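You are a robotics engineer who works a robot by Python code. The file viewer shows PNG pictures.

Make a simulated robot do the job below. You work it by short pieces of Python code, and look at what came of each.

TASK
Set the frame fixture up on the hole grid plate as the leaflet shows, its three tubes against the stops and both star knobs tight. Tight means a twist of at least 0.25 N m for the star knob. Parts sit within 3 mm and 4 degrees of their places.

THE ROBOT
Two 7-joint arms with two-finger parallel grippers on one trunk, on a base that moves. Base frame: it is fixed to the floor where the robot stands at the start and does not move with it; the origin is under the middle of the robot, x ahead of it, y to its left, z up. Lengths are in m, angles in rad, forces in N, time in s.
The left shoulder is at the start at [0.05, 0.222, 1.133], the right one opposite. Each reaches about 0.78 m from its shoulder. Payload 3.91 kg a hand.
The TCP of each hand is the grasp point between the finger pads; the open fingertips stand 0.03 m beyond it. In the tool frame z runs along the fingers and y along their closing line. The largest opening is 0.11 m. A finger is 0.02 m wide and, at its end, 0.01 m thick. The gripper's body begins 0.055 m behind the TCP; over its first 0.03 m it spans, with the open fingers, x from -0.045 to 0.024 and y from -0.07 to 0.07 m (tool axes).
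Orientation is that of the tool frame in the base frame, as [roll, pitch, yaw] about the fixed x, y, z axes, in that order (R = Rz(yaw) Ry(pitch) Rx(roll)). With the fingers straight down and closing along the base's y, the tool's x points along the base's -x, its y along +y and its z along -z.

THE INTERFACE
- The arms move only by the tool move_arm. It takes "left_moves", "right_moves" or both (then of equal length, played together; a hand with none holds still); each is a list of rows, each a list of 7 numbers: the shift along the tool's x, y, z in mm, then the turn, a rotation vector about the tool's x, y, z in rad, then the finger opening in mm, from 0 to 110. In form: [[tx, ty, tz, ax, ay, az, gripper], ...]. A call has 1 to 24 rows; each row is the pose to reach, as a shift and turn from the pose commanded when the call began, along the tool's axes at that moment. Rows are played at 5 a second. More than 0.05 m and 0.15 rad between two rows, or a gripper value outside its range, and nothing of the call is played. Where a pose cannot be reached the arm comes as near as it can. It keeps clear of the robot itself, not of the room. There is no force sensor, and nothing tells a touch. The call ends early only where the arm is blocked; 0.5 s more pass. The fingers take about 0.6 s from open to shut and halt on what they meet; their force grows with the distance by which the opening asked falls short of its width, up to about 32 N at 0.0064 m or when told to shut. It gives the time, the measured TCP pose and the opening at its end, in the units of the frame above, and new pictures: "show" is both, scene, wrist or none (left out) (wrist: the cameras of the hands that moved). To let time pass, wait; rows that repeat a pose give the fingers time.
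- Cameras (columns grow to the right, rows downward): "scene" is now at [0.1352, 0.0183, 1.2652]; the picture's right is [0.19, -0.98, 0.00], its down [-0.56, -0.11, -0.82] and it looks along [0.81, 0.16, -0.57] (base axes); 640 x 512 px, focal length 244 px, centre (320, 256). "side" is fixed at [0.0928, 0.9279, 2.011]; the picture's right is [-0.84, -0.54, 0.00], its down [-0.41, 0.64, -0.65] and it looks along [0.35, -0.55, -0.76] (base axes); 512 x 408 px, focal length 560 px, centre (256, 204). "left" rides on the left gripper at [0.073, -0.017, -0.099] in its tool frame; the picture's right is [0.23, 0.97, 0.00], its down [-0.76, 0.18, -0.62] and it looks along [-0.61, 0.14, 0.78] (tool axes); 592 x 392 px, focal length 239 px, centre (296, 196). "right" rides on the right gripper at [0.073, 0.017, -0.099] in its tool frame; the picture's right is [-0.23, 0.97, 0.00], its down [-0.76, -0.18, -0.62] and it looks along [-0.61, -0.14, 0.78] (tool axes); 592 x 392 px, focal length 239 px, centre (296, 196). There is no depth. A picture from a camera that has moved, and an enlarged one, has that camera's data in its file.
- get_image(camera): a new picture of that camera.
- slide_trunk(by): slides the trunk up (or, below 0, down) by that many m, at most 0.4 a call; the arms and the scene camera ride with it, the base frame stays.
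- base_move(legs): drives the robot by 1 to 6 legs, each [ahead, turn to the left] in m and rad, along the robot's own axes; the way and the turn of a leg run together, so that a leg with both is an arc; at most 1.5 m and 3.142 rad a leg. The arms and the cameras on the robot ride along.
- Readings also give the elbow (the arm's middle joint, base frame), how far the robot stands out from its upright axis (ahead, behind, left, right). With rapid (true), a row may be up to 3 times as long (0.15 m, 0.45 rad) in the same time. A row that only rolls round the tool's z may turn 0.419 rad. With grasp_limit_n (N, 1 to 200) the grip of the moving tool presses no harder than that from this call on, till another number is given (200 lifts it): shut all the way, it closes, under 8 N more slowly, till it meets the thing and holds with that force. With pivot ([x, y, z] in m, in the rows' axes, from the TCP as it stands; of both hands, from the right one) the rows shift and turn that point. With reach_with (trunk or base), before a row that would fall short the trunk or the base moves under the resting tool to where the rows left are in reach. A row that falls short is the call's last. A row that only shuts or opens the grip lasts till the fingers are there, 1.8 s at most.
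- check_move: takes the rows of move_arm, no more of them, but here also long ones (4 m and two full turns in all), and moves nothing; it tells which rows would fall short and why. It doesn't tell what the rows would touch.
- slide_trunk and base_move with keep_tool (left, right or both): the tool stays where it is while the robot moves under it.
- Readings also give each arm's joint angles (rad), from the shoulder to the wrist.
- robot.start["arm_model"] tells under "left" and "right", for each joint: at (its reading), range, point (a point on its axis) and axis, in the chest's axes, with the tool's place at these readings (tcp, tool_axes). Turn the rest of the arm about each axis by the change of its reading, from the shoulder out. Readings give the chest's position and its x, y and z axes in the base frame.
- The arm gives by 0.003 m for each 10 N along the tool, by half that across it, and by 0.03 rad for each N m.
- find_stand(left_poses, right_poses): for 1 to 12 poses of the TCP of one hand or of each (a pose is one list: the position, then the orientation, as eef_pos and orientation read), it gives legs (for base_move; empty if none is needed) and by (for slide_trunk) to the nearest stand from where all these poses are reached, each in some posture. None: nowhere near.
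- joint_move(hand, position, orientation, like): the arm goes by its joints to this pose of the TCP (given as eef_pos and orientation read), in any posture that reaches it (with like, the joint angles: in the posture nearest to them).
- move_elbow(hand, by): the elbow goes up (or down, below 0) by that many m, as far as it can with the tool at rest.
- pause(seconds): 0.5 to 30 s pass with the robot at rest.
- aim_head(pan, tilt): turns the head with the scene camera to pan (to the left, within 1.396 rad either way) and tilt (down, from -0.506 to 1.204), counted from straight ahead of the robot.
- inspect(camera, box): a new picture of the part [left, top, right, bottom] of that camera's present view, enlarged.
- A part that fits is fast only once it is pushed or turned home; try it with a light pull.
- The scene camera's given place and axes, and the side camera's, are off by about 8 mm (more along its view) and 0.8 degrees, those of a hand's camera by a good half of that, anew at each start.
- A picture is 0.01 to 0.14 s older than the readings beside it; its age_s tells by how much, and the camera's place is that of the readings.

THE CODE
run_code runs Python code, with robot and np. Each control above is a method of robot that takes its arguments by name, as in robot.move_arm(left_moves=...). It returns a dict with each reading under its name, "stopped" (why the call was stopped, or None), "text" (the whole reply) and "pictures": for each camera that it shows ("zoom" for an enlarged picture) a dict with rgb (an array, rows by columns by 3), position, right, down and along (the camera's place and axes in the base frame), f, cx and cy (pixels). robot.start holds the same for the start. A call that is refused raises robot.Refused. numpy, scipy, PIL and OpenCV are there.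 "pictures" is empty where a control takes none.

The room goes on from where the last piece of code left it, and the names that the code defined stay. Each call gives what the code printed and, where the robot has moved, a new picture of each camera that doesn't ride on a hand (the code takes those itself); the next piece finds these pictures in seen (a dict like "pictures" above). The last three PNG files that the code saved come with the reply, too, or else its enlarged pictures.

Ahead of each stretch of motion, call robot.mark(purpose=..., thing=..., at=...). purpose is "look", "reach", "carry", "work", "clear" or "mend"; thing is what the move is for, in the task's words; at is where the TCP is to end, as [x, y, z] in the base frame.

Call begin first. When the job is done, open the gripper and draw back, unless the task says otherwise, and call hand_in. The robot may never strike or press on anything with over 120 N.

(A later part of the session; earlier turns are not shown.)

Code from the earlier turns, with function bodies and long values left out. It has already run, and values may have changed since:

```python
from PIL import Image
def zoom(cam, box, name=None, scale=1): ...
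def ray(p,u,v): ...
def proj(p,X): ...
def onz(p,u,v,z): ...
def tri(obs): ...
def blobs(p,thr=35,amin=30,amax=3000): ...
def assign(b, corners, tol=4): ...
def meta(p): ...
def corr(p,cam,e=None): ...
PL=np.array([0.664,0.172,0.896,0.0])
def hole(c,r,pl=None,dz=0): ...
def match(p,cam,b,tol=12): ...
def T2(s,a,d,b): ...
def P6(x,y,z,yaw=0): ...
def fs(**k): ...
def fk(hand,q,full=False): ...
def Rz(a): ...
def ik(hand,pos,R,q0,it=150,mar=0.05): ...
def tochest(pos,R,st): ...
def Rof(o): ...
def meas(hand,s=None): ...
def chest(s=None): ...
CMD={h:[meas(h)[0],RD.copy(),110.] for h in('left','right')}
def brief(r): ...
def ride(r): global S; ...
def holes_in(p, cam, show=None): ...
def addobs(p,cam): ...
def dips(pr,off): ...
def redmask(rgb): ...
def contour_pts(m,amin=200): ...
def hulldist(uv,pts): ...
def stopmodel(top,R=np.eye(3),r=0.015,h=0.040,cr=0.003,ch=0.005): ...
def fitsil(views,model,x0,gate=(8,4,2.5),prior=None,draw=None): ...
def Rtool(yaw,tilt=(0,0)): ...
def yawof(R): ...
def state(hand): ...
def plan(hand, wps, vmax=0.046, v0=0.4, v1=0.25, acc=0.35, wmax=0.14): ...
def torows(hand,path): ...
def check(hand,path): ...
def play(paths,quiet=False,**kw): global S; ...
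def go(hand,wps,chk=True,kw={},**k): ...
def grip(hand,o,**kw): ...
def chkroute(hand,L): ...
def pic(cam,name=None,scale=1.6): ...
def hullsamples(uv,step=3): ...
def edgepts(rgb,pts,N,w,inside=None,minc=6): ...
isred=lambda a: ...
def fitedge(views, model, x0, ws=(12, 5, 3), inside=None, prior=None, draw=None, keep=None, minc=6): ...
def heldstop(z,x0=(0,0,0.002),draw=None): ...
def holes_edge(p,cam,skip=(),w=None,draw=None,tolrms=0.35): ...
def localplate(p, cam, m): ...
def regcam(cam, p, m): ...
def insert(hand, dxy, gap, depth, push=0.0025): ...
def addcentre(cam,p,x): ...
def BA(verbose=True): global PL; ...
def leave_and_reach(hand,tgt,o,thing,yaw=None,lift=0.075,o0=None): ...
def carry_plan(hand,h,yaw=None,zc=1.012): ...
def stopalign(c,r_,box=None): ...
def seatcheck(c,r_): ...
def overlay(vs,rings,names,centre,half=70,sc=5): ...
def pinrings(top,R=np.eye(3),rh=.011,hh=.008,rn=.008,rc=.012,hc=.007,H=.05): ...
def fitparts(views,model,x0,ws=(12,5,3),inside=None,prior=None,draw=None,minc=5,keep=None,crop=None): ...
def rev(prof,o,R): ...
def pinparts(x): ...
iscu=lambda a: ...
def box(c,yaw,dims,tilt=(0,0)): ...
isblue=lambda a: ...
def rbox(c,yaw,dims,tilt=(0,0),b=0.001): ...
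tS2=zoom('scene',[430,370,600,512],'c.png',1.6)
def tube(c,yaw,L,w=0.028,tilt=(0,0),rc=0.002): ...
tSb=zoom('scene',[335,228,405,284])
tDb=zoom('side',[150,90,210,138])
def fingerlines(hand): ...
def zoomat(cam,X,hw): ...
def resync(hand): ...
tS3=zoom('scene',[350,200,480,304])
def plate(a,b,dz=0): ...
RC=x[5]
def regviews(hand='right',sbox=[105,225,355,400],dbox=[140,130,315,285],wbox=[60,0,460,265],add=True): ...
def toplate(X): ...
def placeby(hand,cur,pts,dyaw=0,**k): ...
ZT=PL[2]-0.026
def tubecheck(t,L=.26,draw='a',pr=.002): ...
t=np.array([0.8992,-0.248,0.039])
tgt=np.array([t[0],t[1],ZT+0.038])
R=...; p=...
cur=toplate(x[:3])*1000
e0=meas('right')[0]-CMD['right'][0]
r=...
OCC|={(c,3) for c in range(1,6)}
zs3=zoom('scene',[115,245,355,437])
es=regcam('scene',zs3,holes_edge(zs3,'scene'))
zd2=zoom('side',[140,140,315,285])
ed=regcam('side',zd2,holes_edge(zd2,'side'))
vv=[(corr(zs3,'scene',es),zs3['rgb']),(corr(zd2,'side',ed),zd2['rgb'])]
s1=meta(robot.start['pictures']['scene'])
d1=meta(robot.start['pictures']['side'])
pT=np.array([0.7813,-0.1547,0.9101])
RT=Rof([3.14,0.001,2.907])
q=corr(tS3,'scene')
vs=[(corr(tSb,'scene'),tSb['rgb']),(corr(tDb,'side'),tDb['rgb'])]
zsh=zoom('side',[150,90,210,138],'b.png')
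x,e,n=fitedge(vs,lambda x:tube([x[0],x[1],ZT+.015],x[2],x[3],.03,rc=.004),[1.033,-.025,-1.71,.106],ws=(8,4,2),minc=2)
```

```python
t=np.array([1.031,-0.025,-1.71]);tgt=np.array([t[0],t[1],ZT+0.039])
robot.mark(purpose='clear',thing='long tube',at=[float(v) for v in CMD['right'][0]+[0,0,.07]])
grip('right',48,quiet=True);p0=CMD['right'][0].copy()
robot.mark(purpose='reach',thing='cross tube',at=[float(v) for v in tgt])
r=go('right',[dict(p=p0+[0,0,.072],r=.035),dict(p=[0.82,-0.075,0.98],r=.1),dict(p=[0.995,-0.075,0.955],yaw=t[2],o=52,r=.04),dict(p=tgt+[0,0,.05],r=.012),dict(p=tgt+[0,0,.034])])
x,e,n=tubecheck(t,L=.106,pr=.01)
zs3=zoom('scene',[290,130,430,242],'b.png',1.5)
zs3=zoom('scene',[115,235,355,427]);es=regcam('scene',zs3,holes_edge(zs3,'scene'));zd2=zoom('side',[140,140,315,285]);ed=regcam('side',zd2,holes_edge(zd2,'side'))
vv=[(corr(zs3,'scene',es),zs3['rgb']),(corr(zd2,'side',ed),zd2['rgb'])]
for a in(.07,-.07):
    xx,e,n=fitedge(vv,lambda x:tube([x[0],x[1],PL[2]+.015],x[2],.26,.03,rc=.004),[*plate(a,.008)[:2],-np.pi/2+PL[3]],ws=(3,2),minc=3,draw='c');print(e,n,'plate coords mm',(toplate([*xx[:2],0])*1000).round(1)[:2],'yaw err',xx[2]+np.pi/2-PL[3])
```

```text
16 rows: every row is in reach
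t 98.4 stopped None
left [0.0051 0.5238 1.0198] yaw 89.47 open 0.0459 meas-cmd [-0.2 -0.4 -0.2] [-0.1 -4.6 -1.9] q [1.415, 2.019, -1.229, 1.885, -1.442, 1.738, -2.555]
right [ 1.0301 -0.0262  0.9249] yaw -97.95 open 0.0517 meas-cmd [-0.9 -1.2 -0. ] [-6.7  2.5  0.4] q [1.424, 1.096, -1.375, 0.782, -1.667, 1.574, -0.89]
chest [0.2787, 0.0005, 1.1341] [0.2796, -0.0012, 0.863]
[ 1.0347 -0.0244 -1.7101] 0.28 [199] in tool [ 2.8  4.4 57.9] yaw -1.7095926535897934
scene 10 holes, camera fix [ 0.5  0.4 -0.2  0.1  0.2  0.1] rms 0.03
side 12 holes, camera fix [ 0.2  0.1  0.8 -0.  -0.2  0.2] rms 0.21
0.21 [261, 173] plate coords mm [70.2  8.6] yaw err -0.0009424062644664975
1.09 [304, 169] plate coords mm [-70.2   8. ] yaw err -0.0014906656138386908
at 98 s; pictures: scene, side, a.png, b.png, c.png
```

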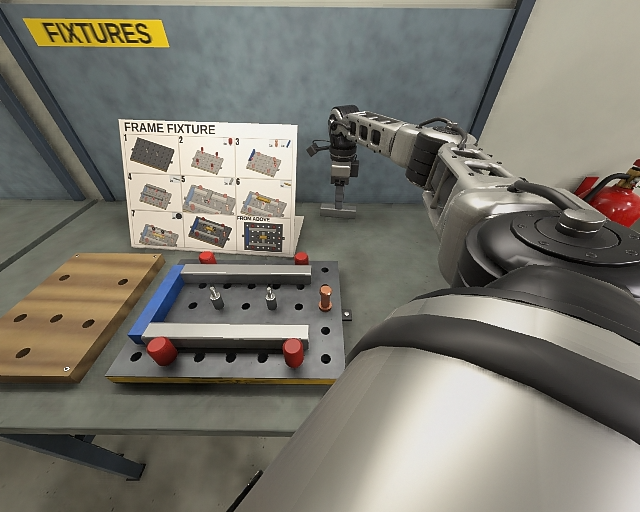

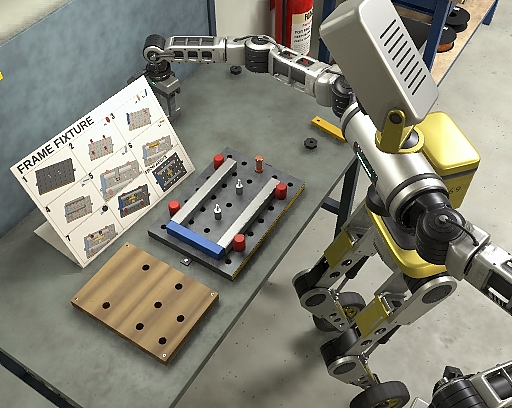

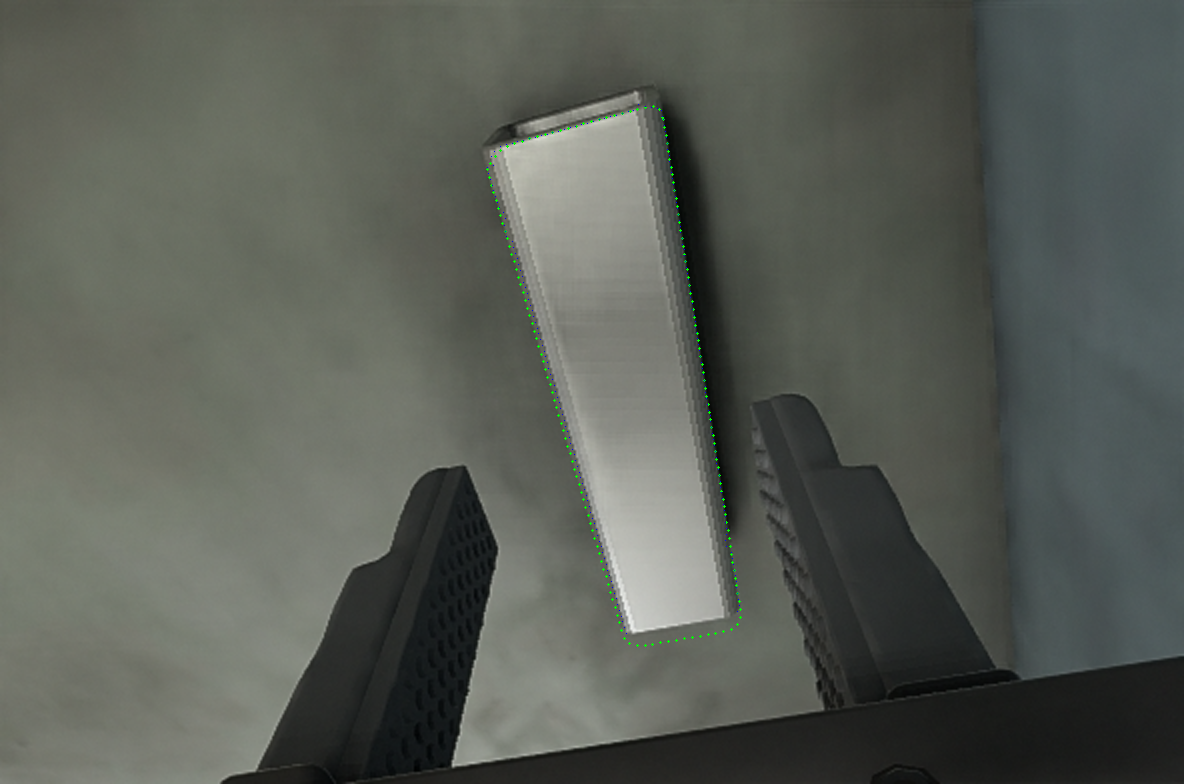

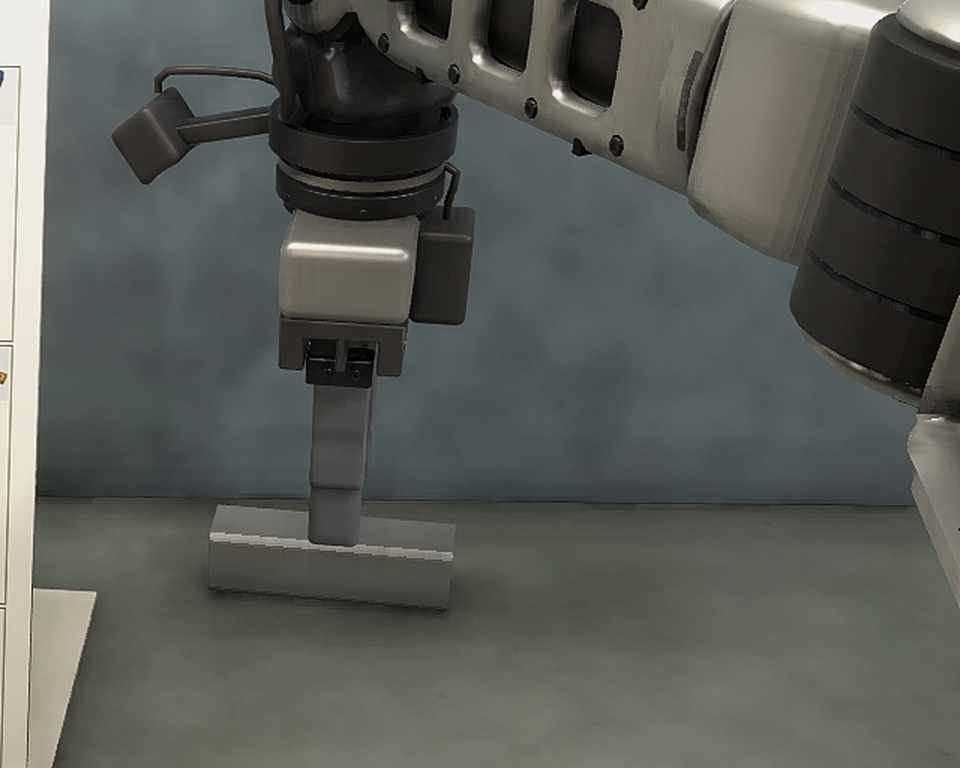

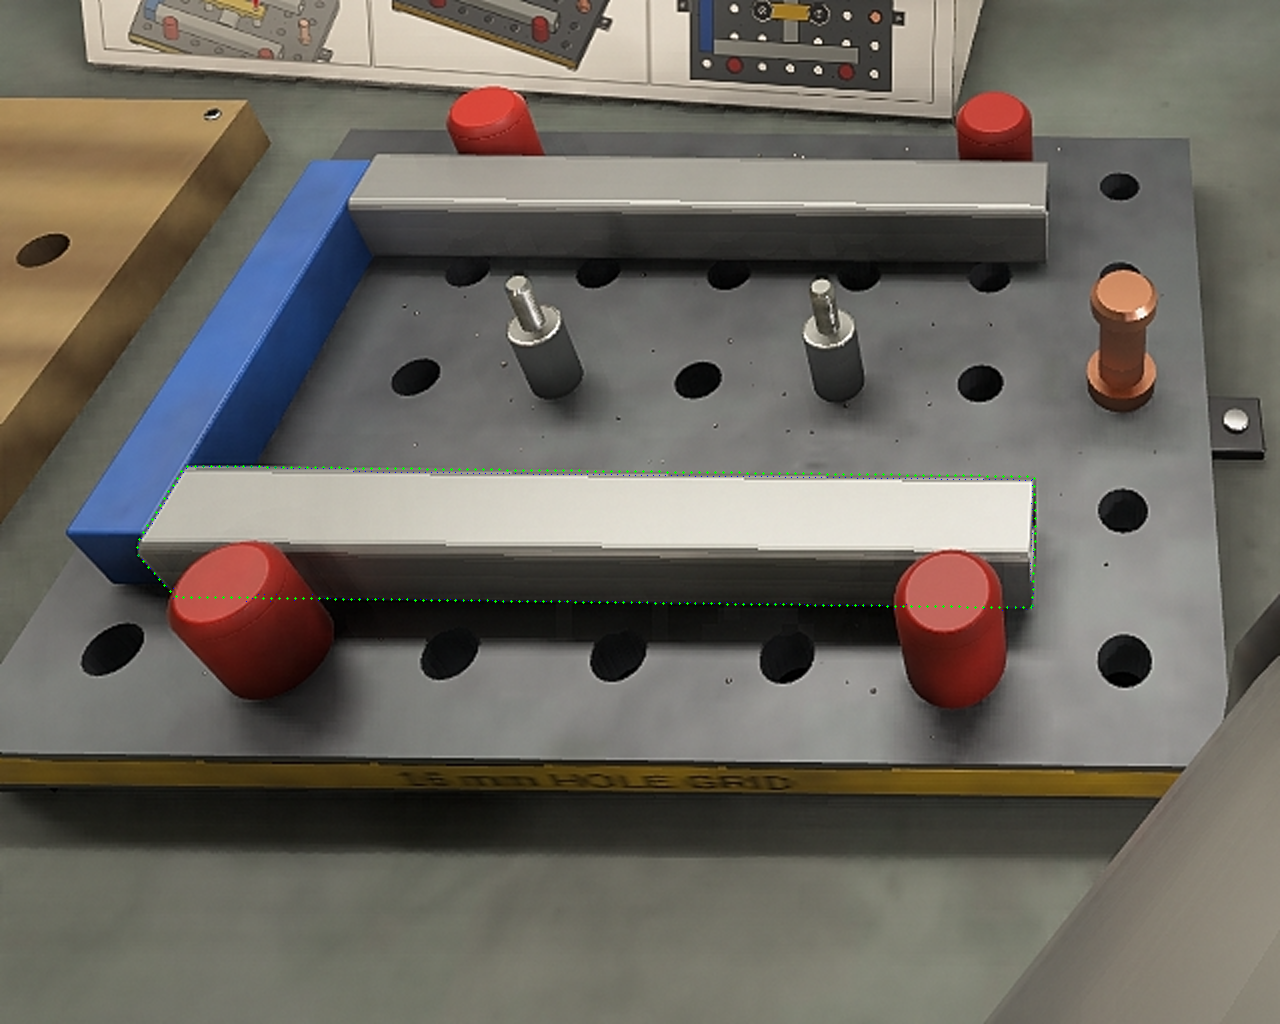

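```python
OCC|={(2,4),(3,4),(4,4)}-{(2,4),(3,4),(4,4)}
tgt=np.array([1.0345,-0.0235,ZT+0.039])
r=go('right',[dict(p=tgt+[0,0,.02],r=.008),dict(p=tgt,o=46)],vmax=.02,chk=False,kw=dict(quiet=True))
x,e,n=tubecheck(np.array([1.0345,-0.0225,-1.71]),L=.106,pr=.01,draw=None)
if not r['stopped'] and e<0.8 and n[0]>120:
    r=grip('right',0,quiet=True);print(r['right_opening'])
    if 0.025<r['right_opening']<0.032:
        p0=CMD['right'][0].copy();h=plate(0,0.001,0.041+0.039)
        robot.mark(purpose='carry',thing='cross tube',at=[float(v) for v in plate(0,0,0.039)])
        r=go('right',[dict(p=p0+[-.003,-.003,.045],r=.025),dict(p=[0.97,-0.08,0.965],yaw=-1.45,r=.05),dict(p=[0.80,-0.04,0.995],yaw=-0.7,r=.1),dict(p=[h[0],h[1],.99],yaw=PL[3]-0.002,r=.025),dict(p=h)],v0=0.25)
        vv,(el,es,ed)=regviews()
        zs3=zoom('scene',[175,235,315,347]);vv[1]=(corr(zs3,'scene',es),zs3['rgb']);p,R=meas('right')
        x,e,n=fitedge(vv,lambda x:tube(x[:3],x[3],x[5],.03,(0,x[4]),rc=.004),[*(p-[0.0,0.002,.025]),yawof(R),0,.106],ws=(8,4,2),minc=3,draw='abc');print(x,e,n,'plate coords mm',(toplate(x[:3])*1000).round(1),'yaw err',x[3]-PL[3],'in tool',(R.T@(x[:3]-p)*1000).round(1))
```

```text
[ 1.0368 -0.0229 -1.7102] 0.36 [235] in tool [ 0.3  2.  22.5] yaw -1.706592653589793
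0.0294
17 rows: every row is in reach
t 104.5 stopped None
left [0.0053 0.5239 1.0198] yaw 89.47 open 0.0459 meas-cmd [-0.  -0.3 -0.2] [-0.1 -2.6 -1.9] q [1.414, 2.018, -1.22, 1.883, -1.438, 1.747, -2.555]
right [0.662  0.1683 0.9583] yaw -0.15 open 0.0294 meas-cmd [-2.2  0.6  0.4] [-0.6 -3.  -4. ] q [1.447, 0.887, -1.372, 2.089, -1.59, 1.7, -1.084]
chest [0.2815, -0.0001, 1.1317] [0.2796, -0.0012, 0.863]
right 4 holes, camera fix [-1.  -0.3 -0.  -1.  -0.6 -1.6] rms 0.03
scene 9 holes, camera fix [ 0.5  0.3 -0.  -0.1  0.1  0. ] rms 0.03
side 10 holes, camera fix [-0.2 -0.2  0.7 -0.3  0.1  0.4] rms 0.05
[ 0.6605  0.1669  0.9324 -0.0058  0.0031  0.1041] 0.33 [240, 199, 84] plate coords mm [-3.7  0.2 54.4] yaw err -0.009232703094915 in tool [ 1.6 -1.4 25.9]
at 104 s; pictures: scene, side, a.png, b.png, c.png
```

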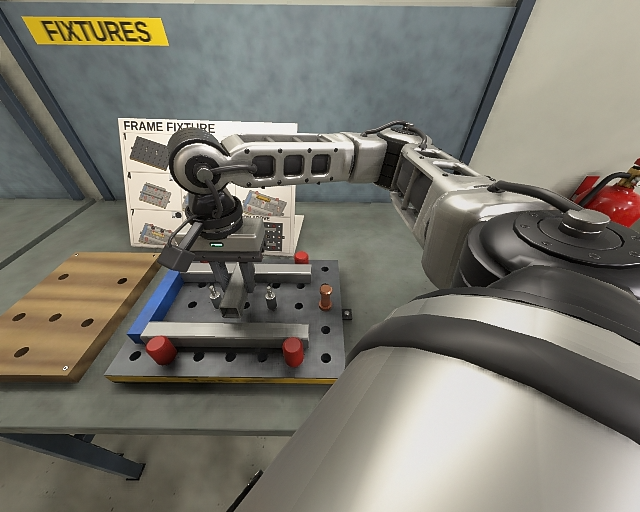

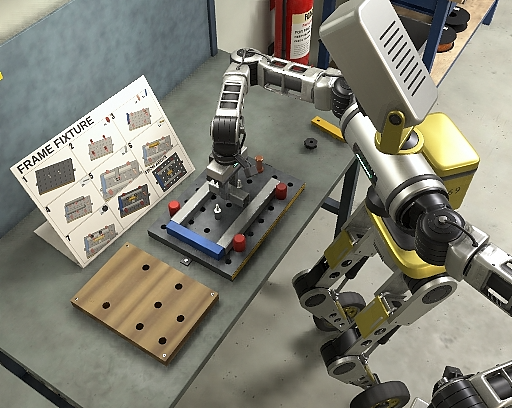

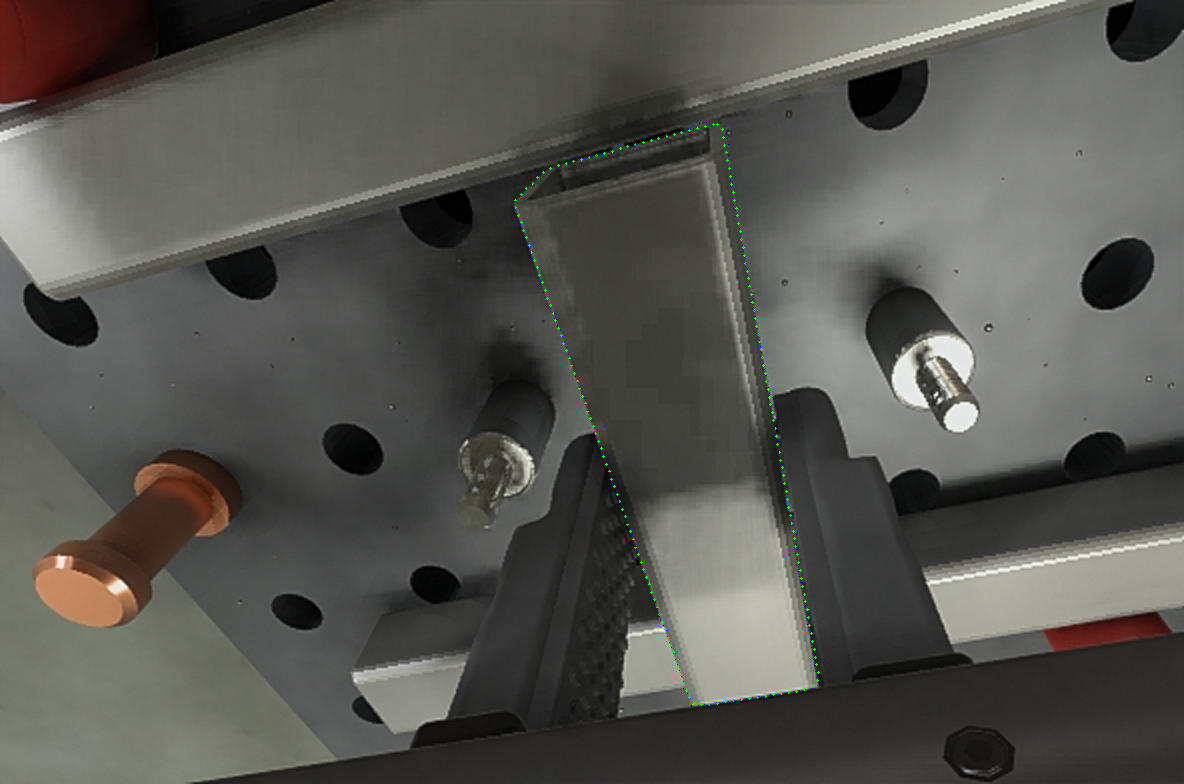

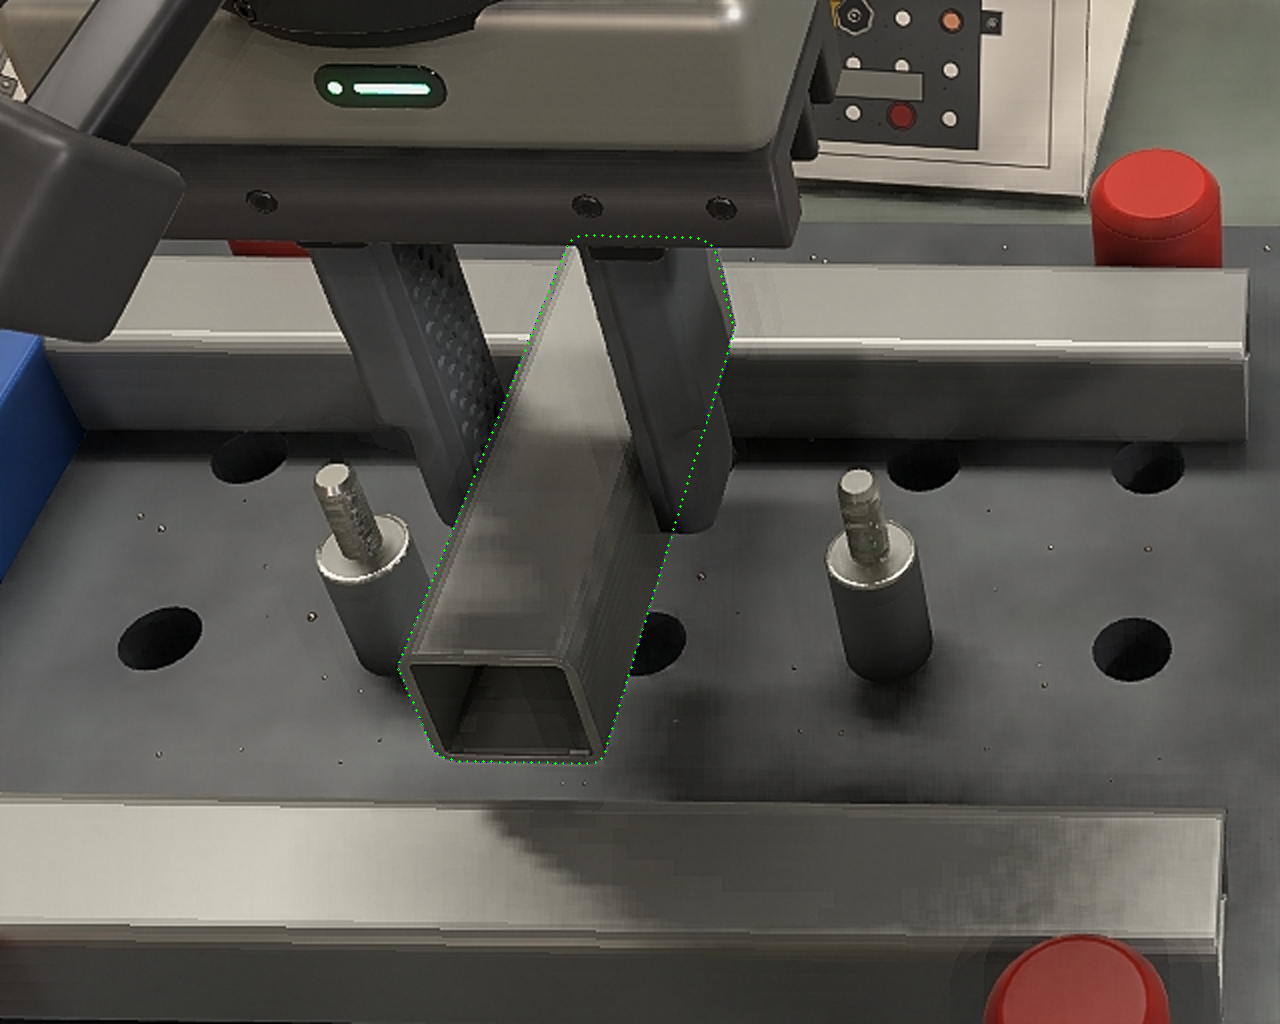

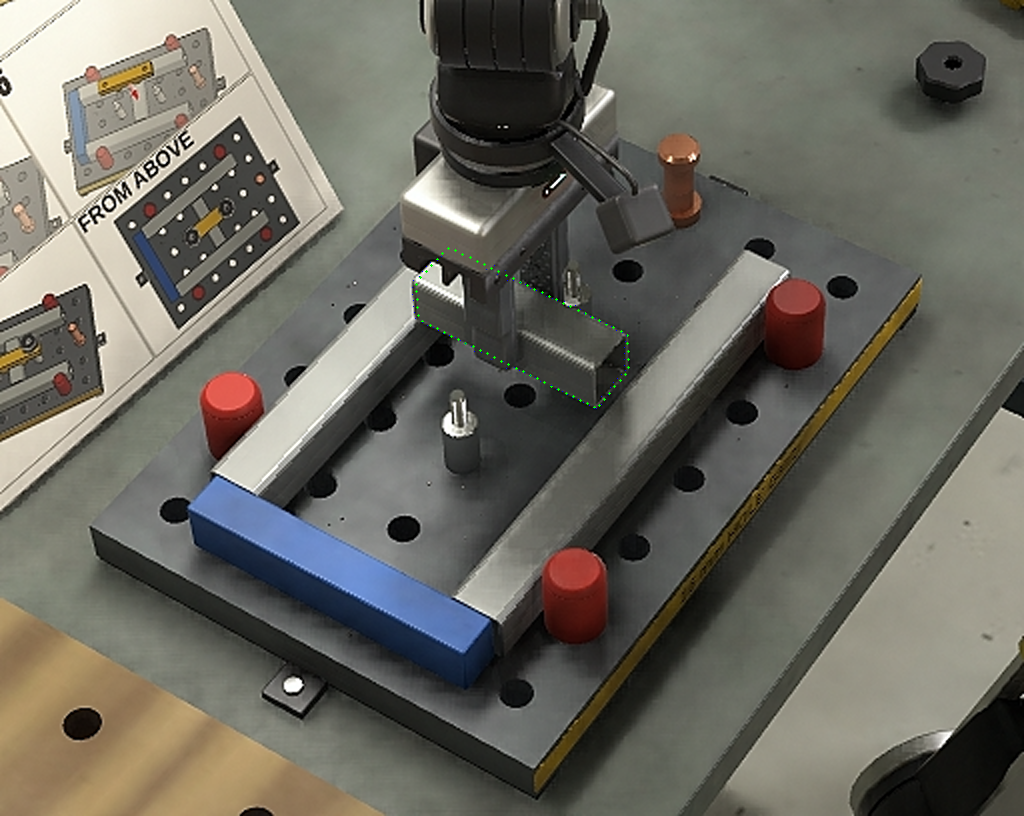

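```python
zd3=zoomat('side',x[:3],42)
x2,e,n=fitedge([(corr(zd3,'side',ed),zd3['rgb']),vv[1]],lambda y:tube([y[0],y[1],x[2]],x[3],y[2],.03,(0,x[4]),rc=.004),[x[0]+.001,x[1],.106],ws=(5,3,2),minc=2,draw='c');print(x2,e,n,toplate([*x2[:2],x[2]])*1000)
cur=np.array([-3.0,0.2,54.5])
e0=meas('right')[0]-CMD['right'][0]
r=placeby('right',cur,[(0,0,48.5),(0,0,36)],dyaw=0.008,vmax=.010,v1=0.5,kw=dict(quiet=True));lag=(meas('right')[0]-CMD['right'][0]-e0)*1000;print('lag',lag.round(1))
if not r['stopped'] and lag[2]<2:
    r=placeby('right',np.array([0,0,36]),[(0,0,14.5)],vmax=.012,v0=.6,v1=.25);print('lag',((meas('right')[0]-CMD['right'][0]-e0)*1000).round(1))
vv,(el,es,ed)=regviews(add=False)
zs3=zoom('scene',[175,245,315,357]);vv[1]=(corr(zs3,'scene',es),zs3['rgb'])
x,e,n=fitedge(vv,lambda x:tube([x[0],x[1],PL[2]+.015],x[2],.106,.03,rc=.004),[*plate(0,0)[:2],PL[3]],ws=(4,2),minc=3,draw='ab');print(e,n,'plate coords mm',(toplate([*x[:2],0])*1000).round(1)[:2],'yaw err',x[2]-PL[3])
```

```text
[0.6617 0.167  0.1064] 0.29 [181, 199] [-2.5892  0.2574 54.4192]
lag [ 0.7 -1.2 -1.5]
t 106.6 stopped None
left [0.0052 0.5238 1.0199] yaw 89.47 open 0.0459 meas-cmd [-0.1 -0.4 -0.1] [-0.1 -2.6 -1.9] q [1.414, 2.018, -1.22, 1.883, -1.438, 1.747, -2.555]
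right [0.6682 0.1673 0.9182] yaw 0.38 open 0.0294 meas-cmd [ 1.  -0.2  0.3] [ 0.6 -2.  -2.8] q [1.367, 0.895, -1.417, 2.079, -1.688, 1.627, -1.115]
chest [0.2814, -0.0002, 1.1318] [0.2796, -0.0012, 0.863]
lag [ 3.2 -0.8 -0.1]
scene 9 holes, camera fix [ 0.3  0.3 -0.1 -0.1  0.3 -0. ] rms 0.02
side 8 holes, camera fix [-0.1 -0.2  0.6 -0.3  0.1  0.3] rms 0.05
0.7 [240, 176, 80] plate coords mm [1.1 0.4] yaw err -0.006487201737487296
at 107 s; pictures: scene, side, c.png, a.png, b.png
```

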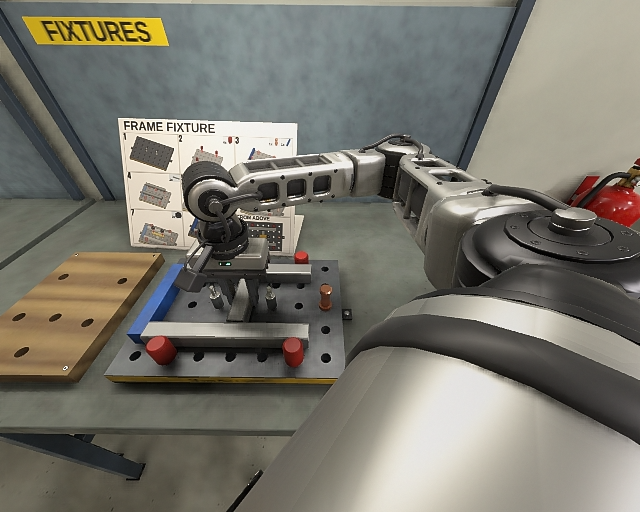

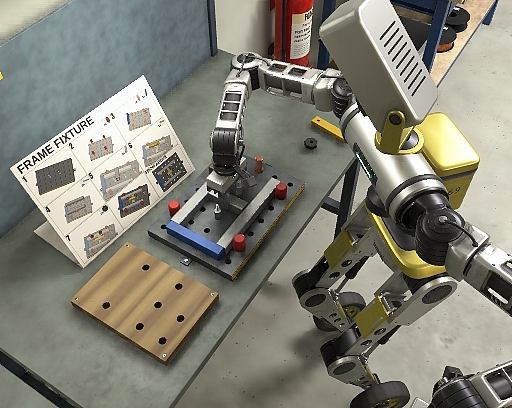

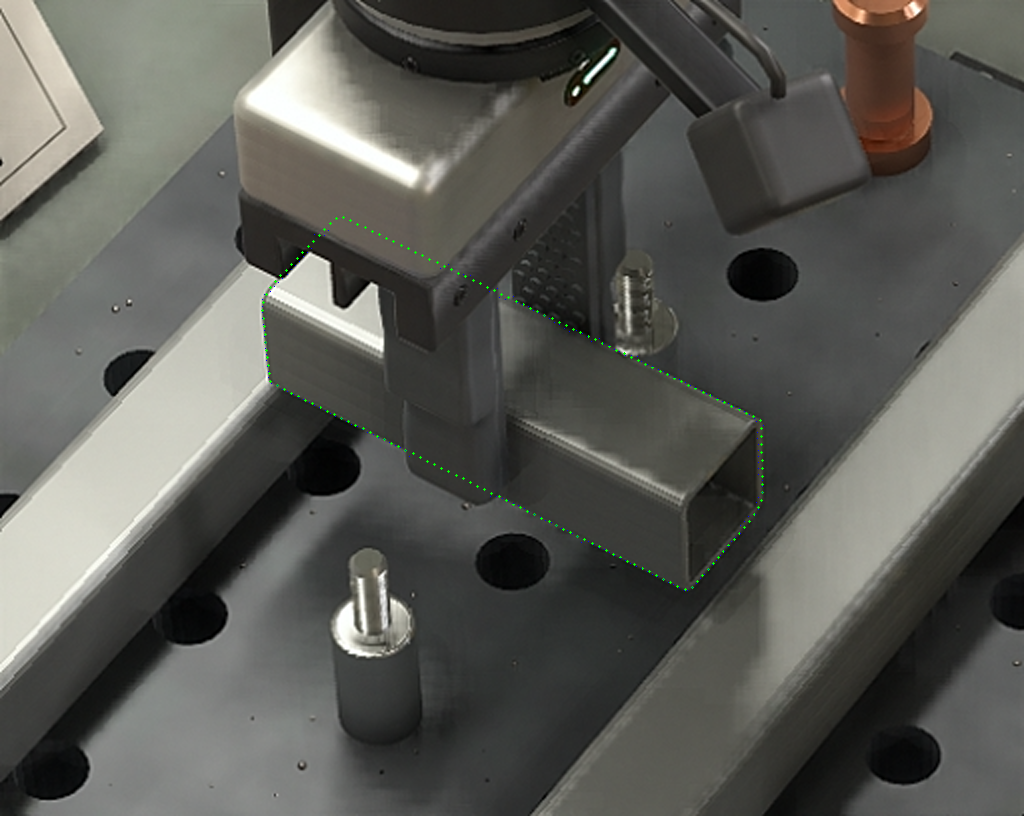

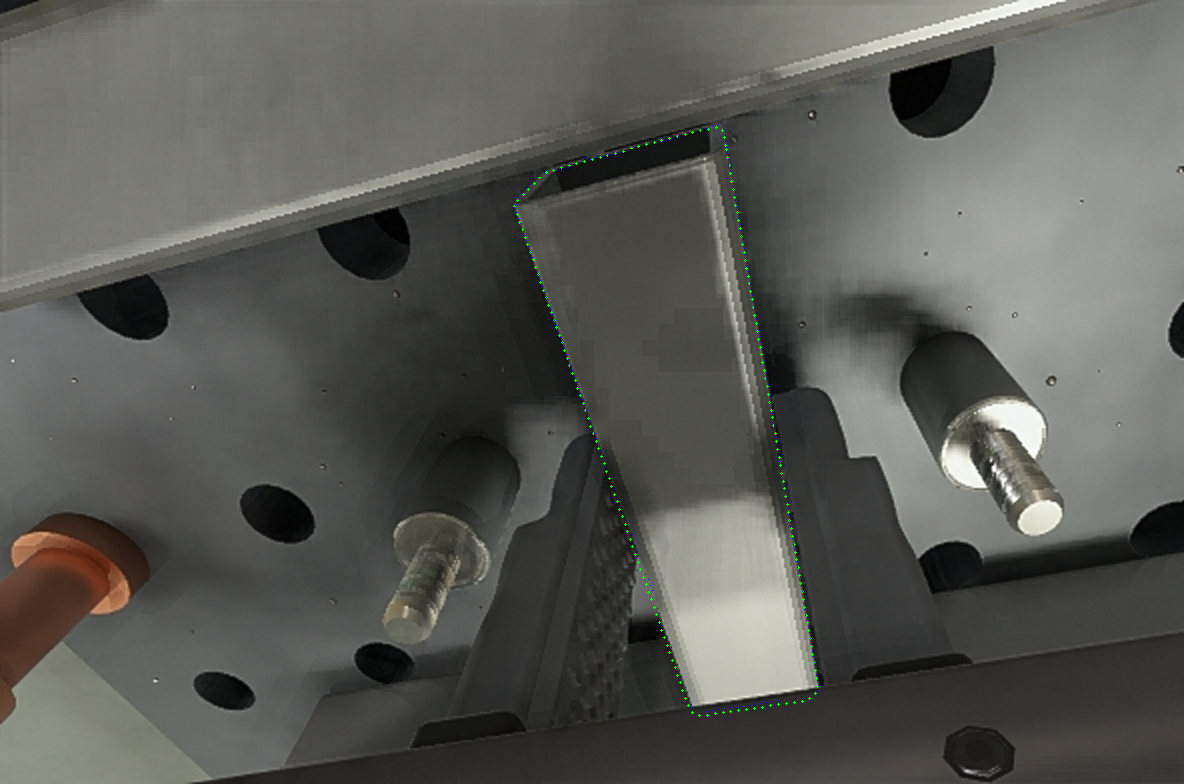

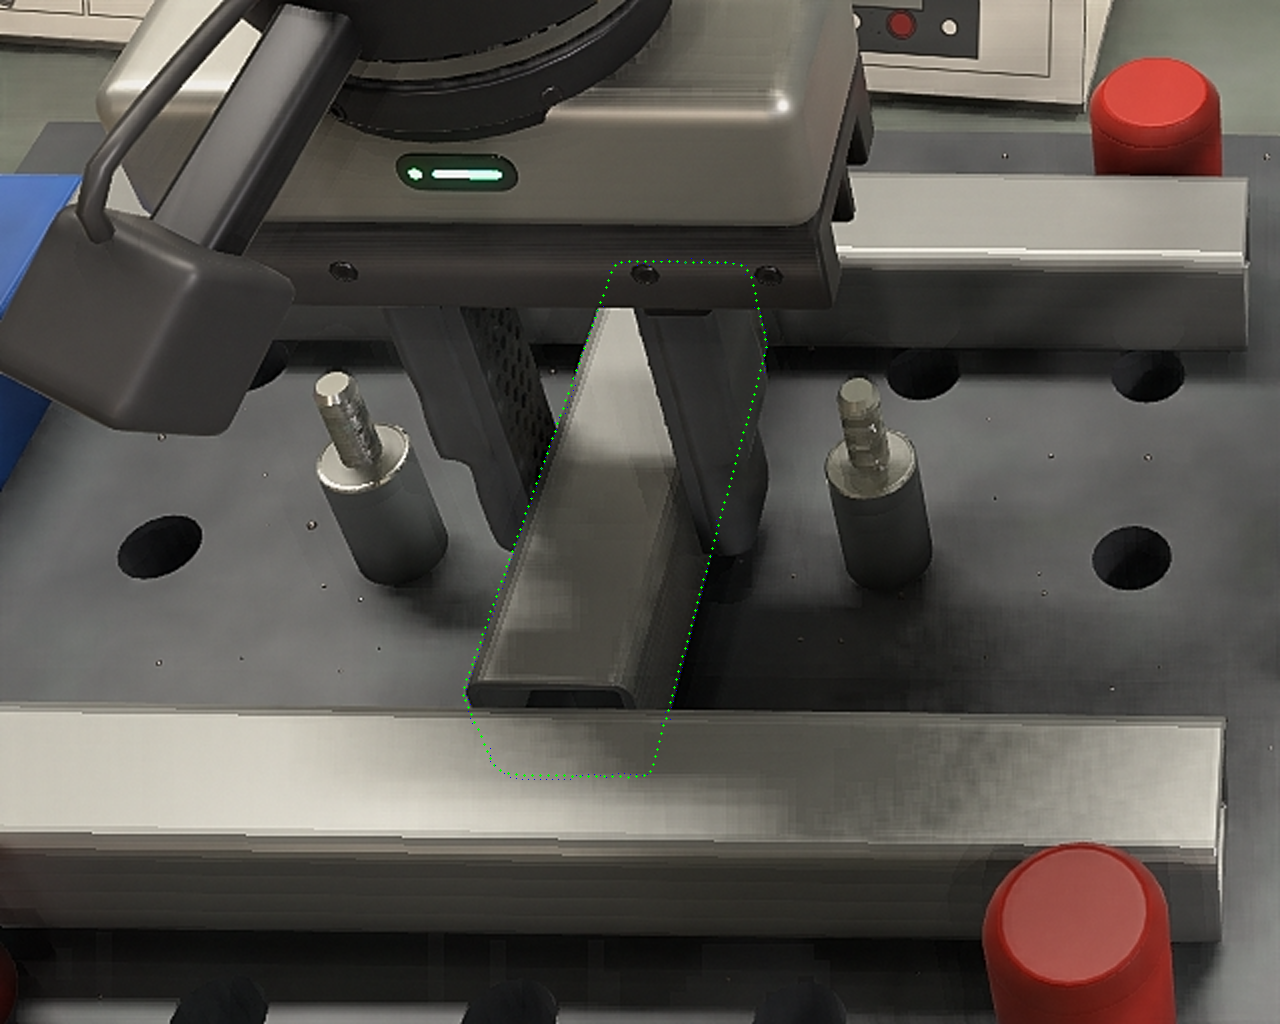

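```python
zd3=zoomat('side',plate(0,0,.015),42)
zw=zoom('right',[60,0,460,265]);m=holes_edge(zw,'right',tolrms=0.5);print(m.keys())
OCC0=set(OCC);OCC-={(c,3) for c in range(1,6)};m=holes_edge(zw,'right',draw='b');OCC=OCC0;el=regcam('right',zw,m) if len(m)>=2 else None
v4=[(corr(zd3,'side',ed),zd3['rgb']),(corr(zw,'right',el),zw['rgb']),vv[1]]
x,e,n=fitedge(v4,lambda x:tube(x[:3],x[3],.106,.03,rc=.004),[*plate(0.0015,0,.015),PL[3]],ws=(4,2),minc=2,draw='a');print(e,n,'plate coords mm',(toplate(x[:3])*1000).round(1),'yaw err',x[3]-PL[3])
```

```text
dict_keys([(5, 2), (6, 1)])
right 4 holes, camera fix [-0.4  0.9 -0.8 -0.5 -0.3 -0.6] rms 0.02
0.6 [166, 242, 191] plate coords mm [ 1.4  0.  15.2] yaw err -0.000749629138244143
at 107 s; pictures: b.png, a.png
```

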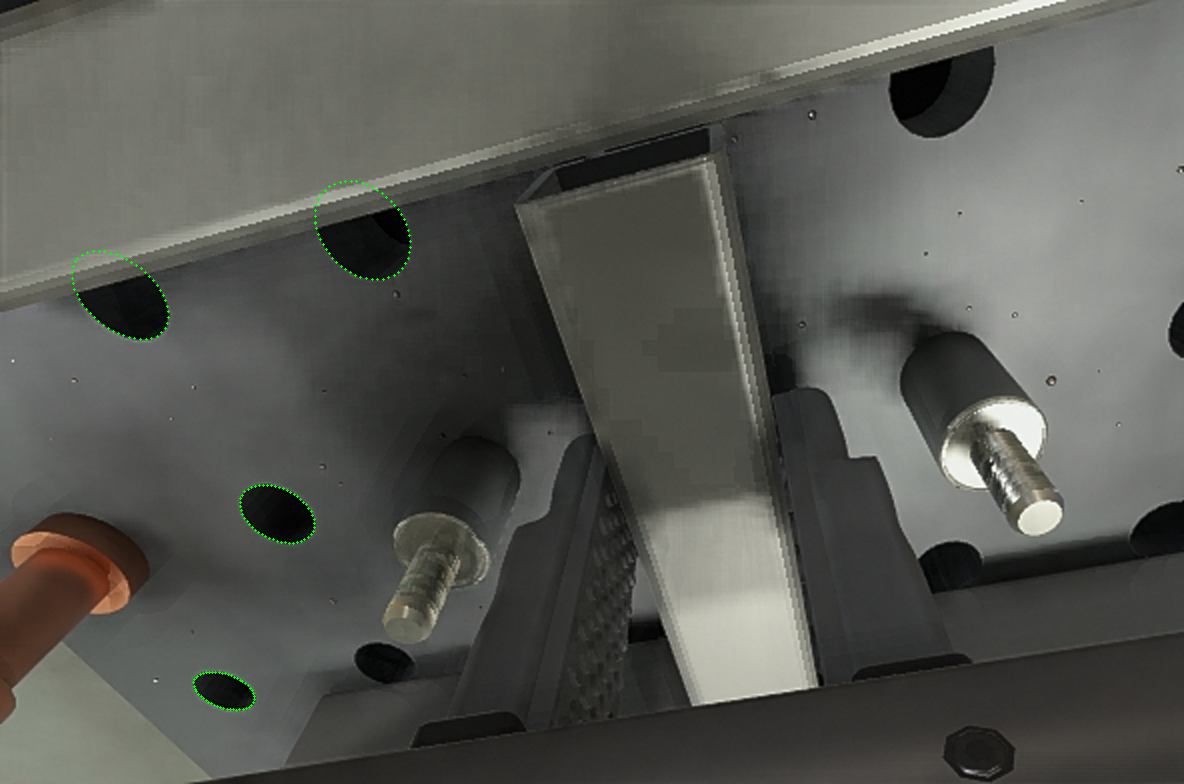

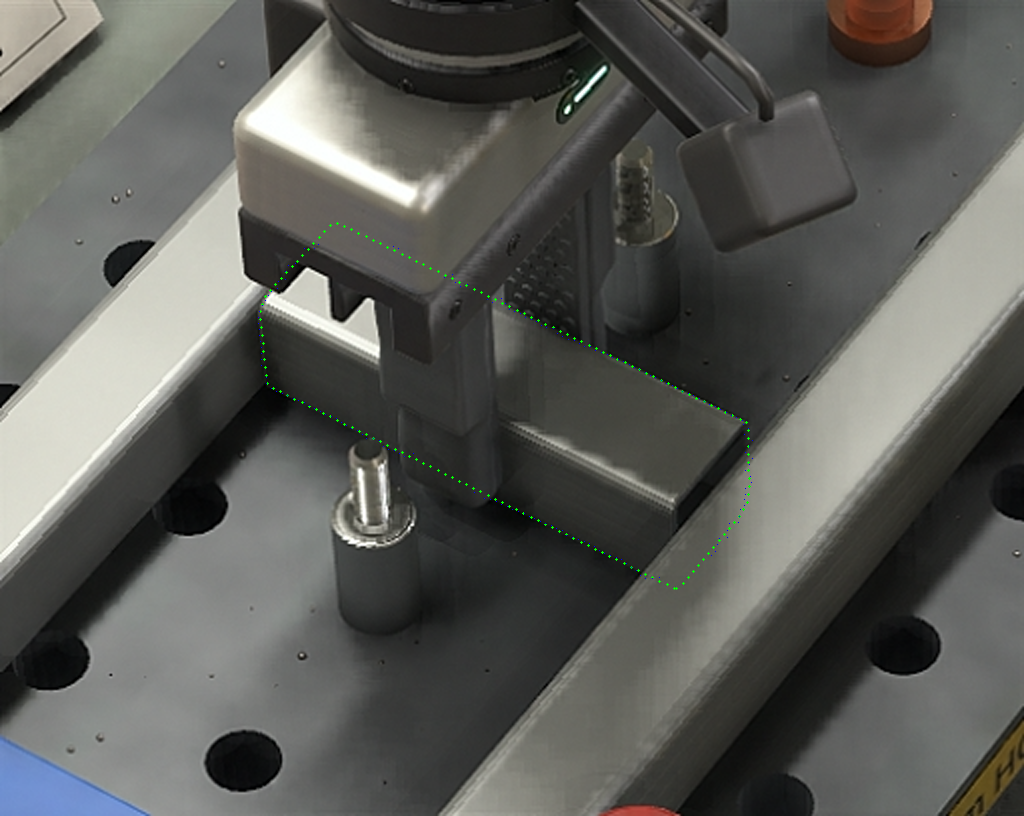

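```python
r=placeby('right',np.array([1.4,0,14.5]),[(0.2,0,14.5)],vmax=.003,v0=1,v1=1,kw=dict(quiet=True))
OCC.add((3,2))
robot.mark(purpose='clear',thing='cross tube',at=[0.70,0.10,1.0])
grip('right',41,quiet=True)
tD3=zoom('side',[295,105,365,161],'a.png',2)
tD4=zoom('side',[215,53,257,87],'b.png',1.5)
Image.fromarray(tS2['rgb']).resize((1280,1024),Image.LANCZOS).save('c.png')
```

```text
at 108 s; pictures: scene, side, a.png, b.png, c.png
```

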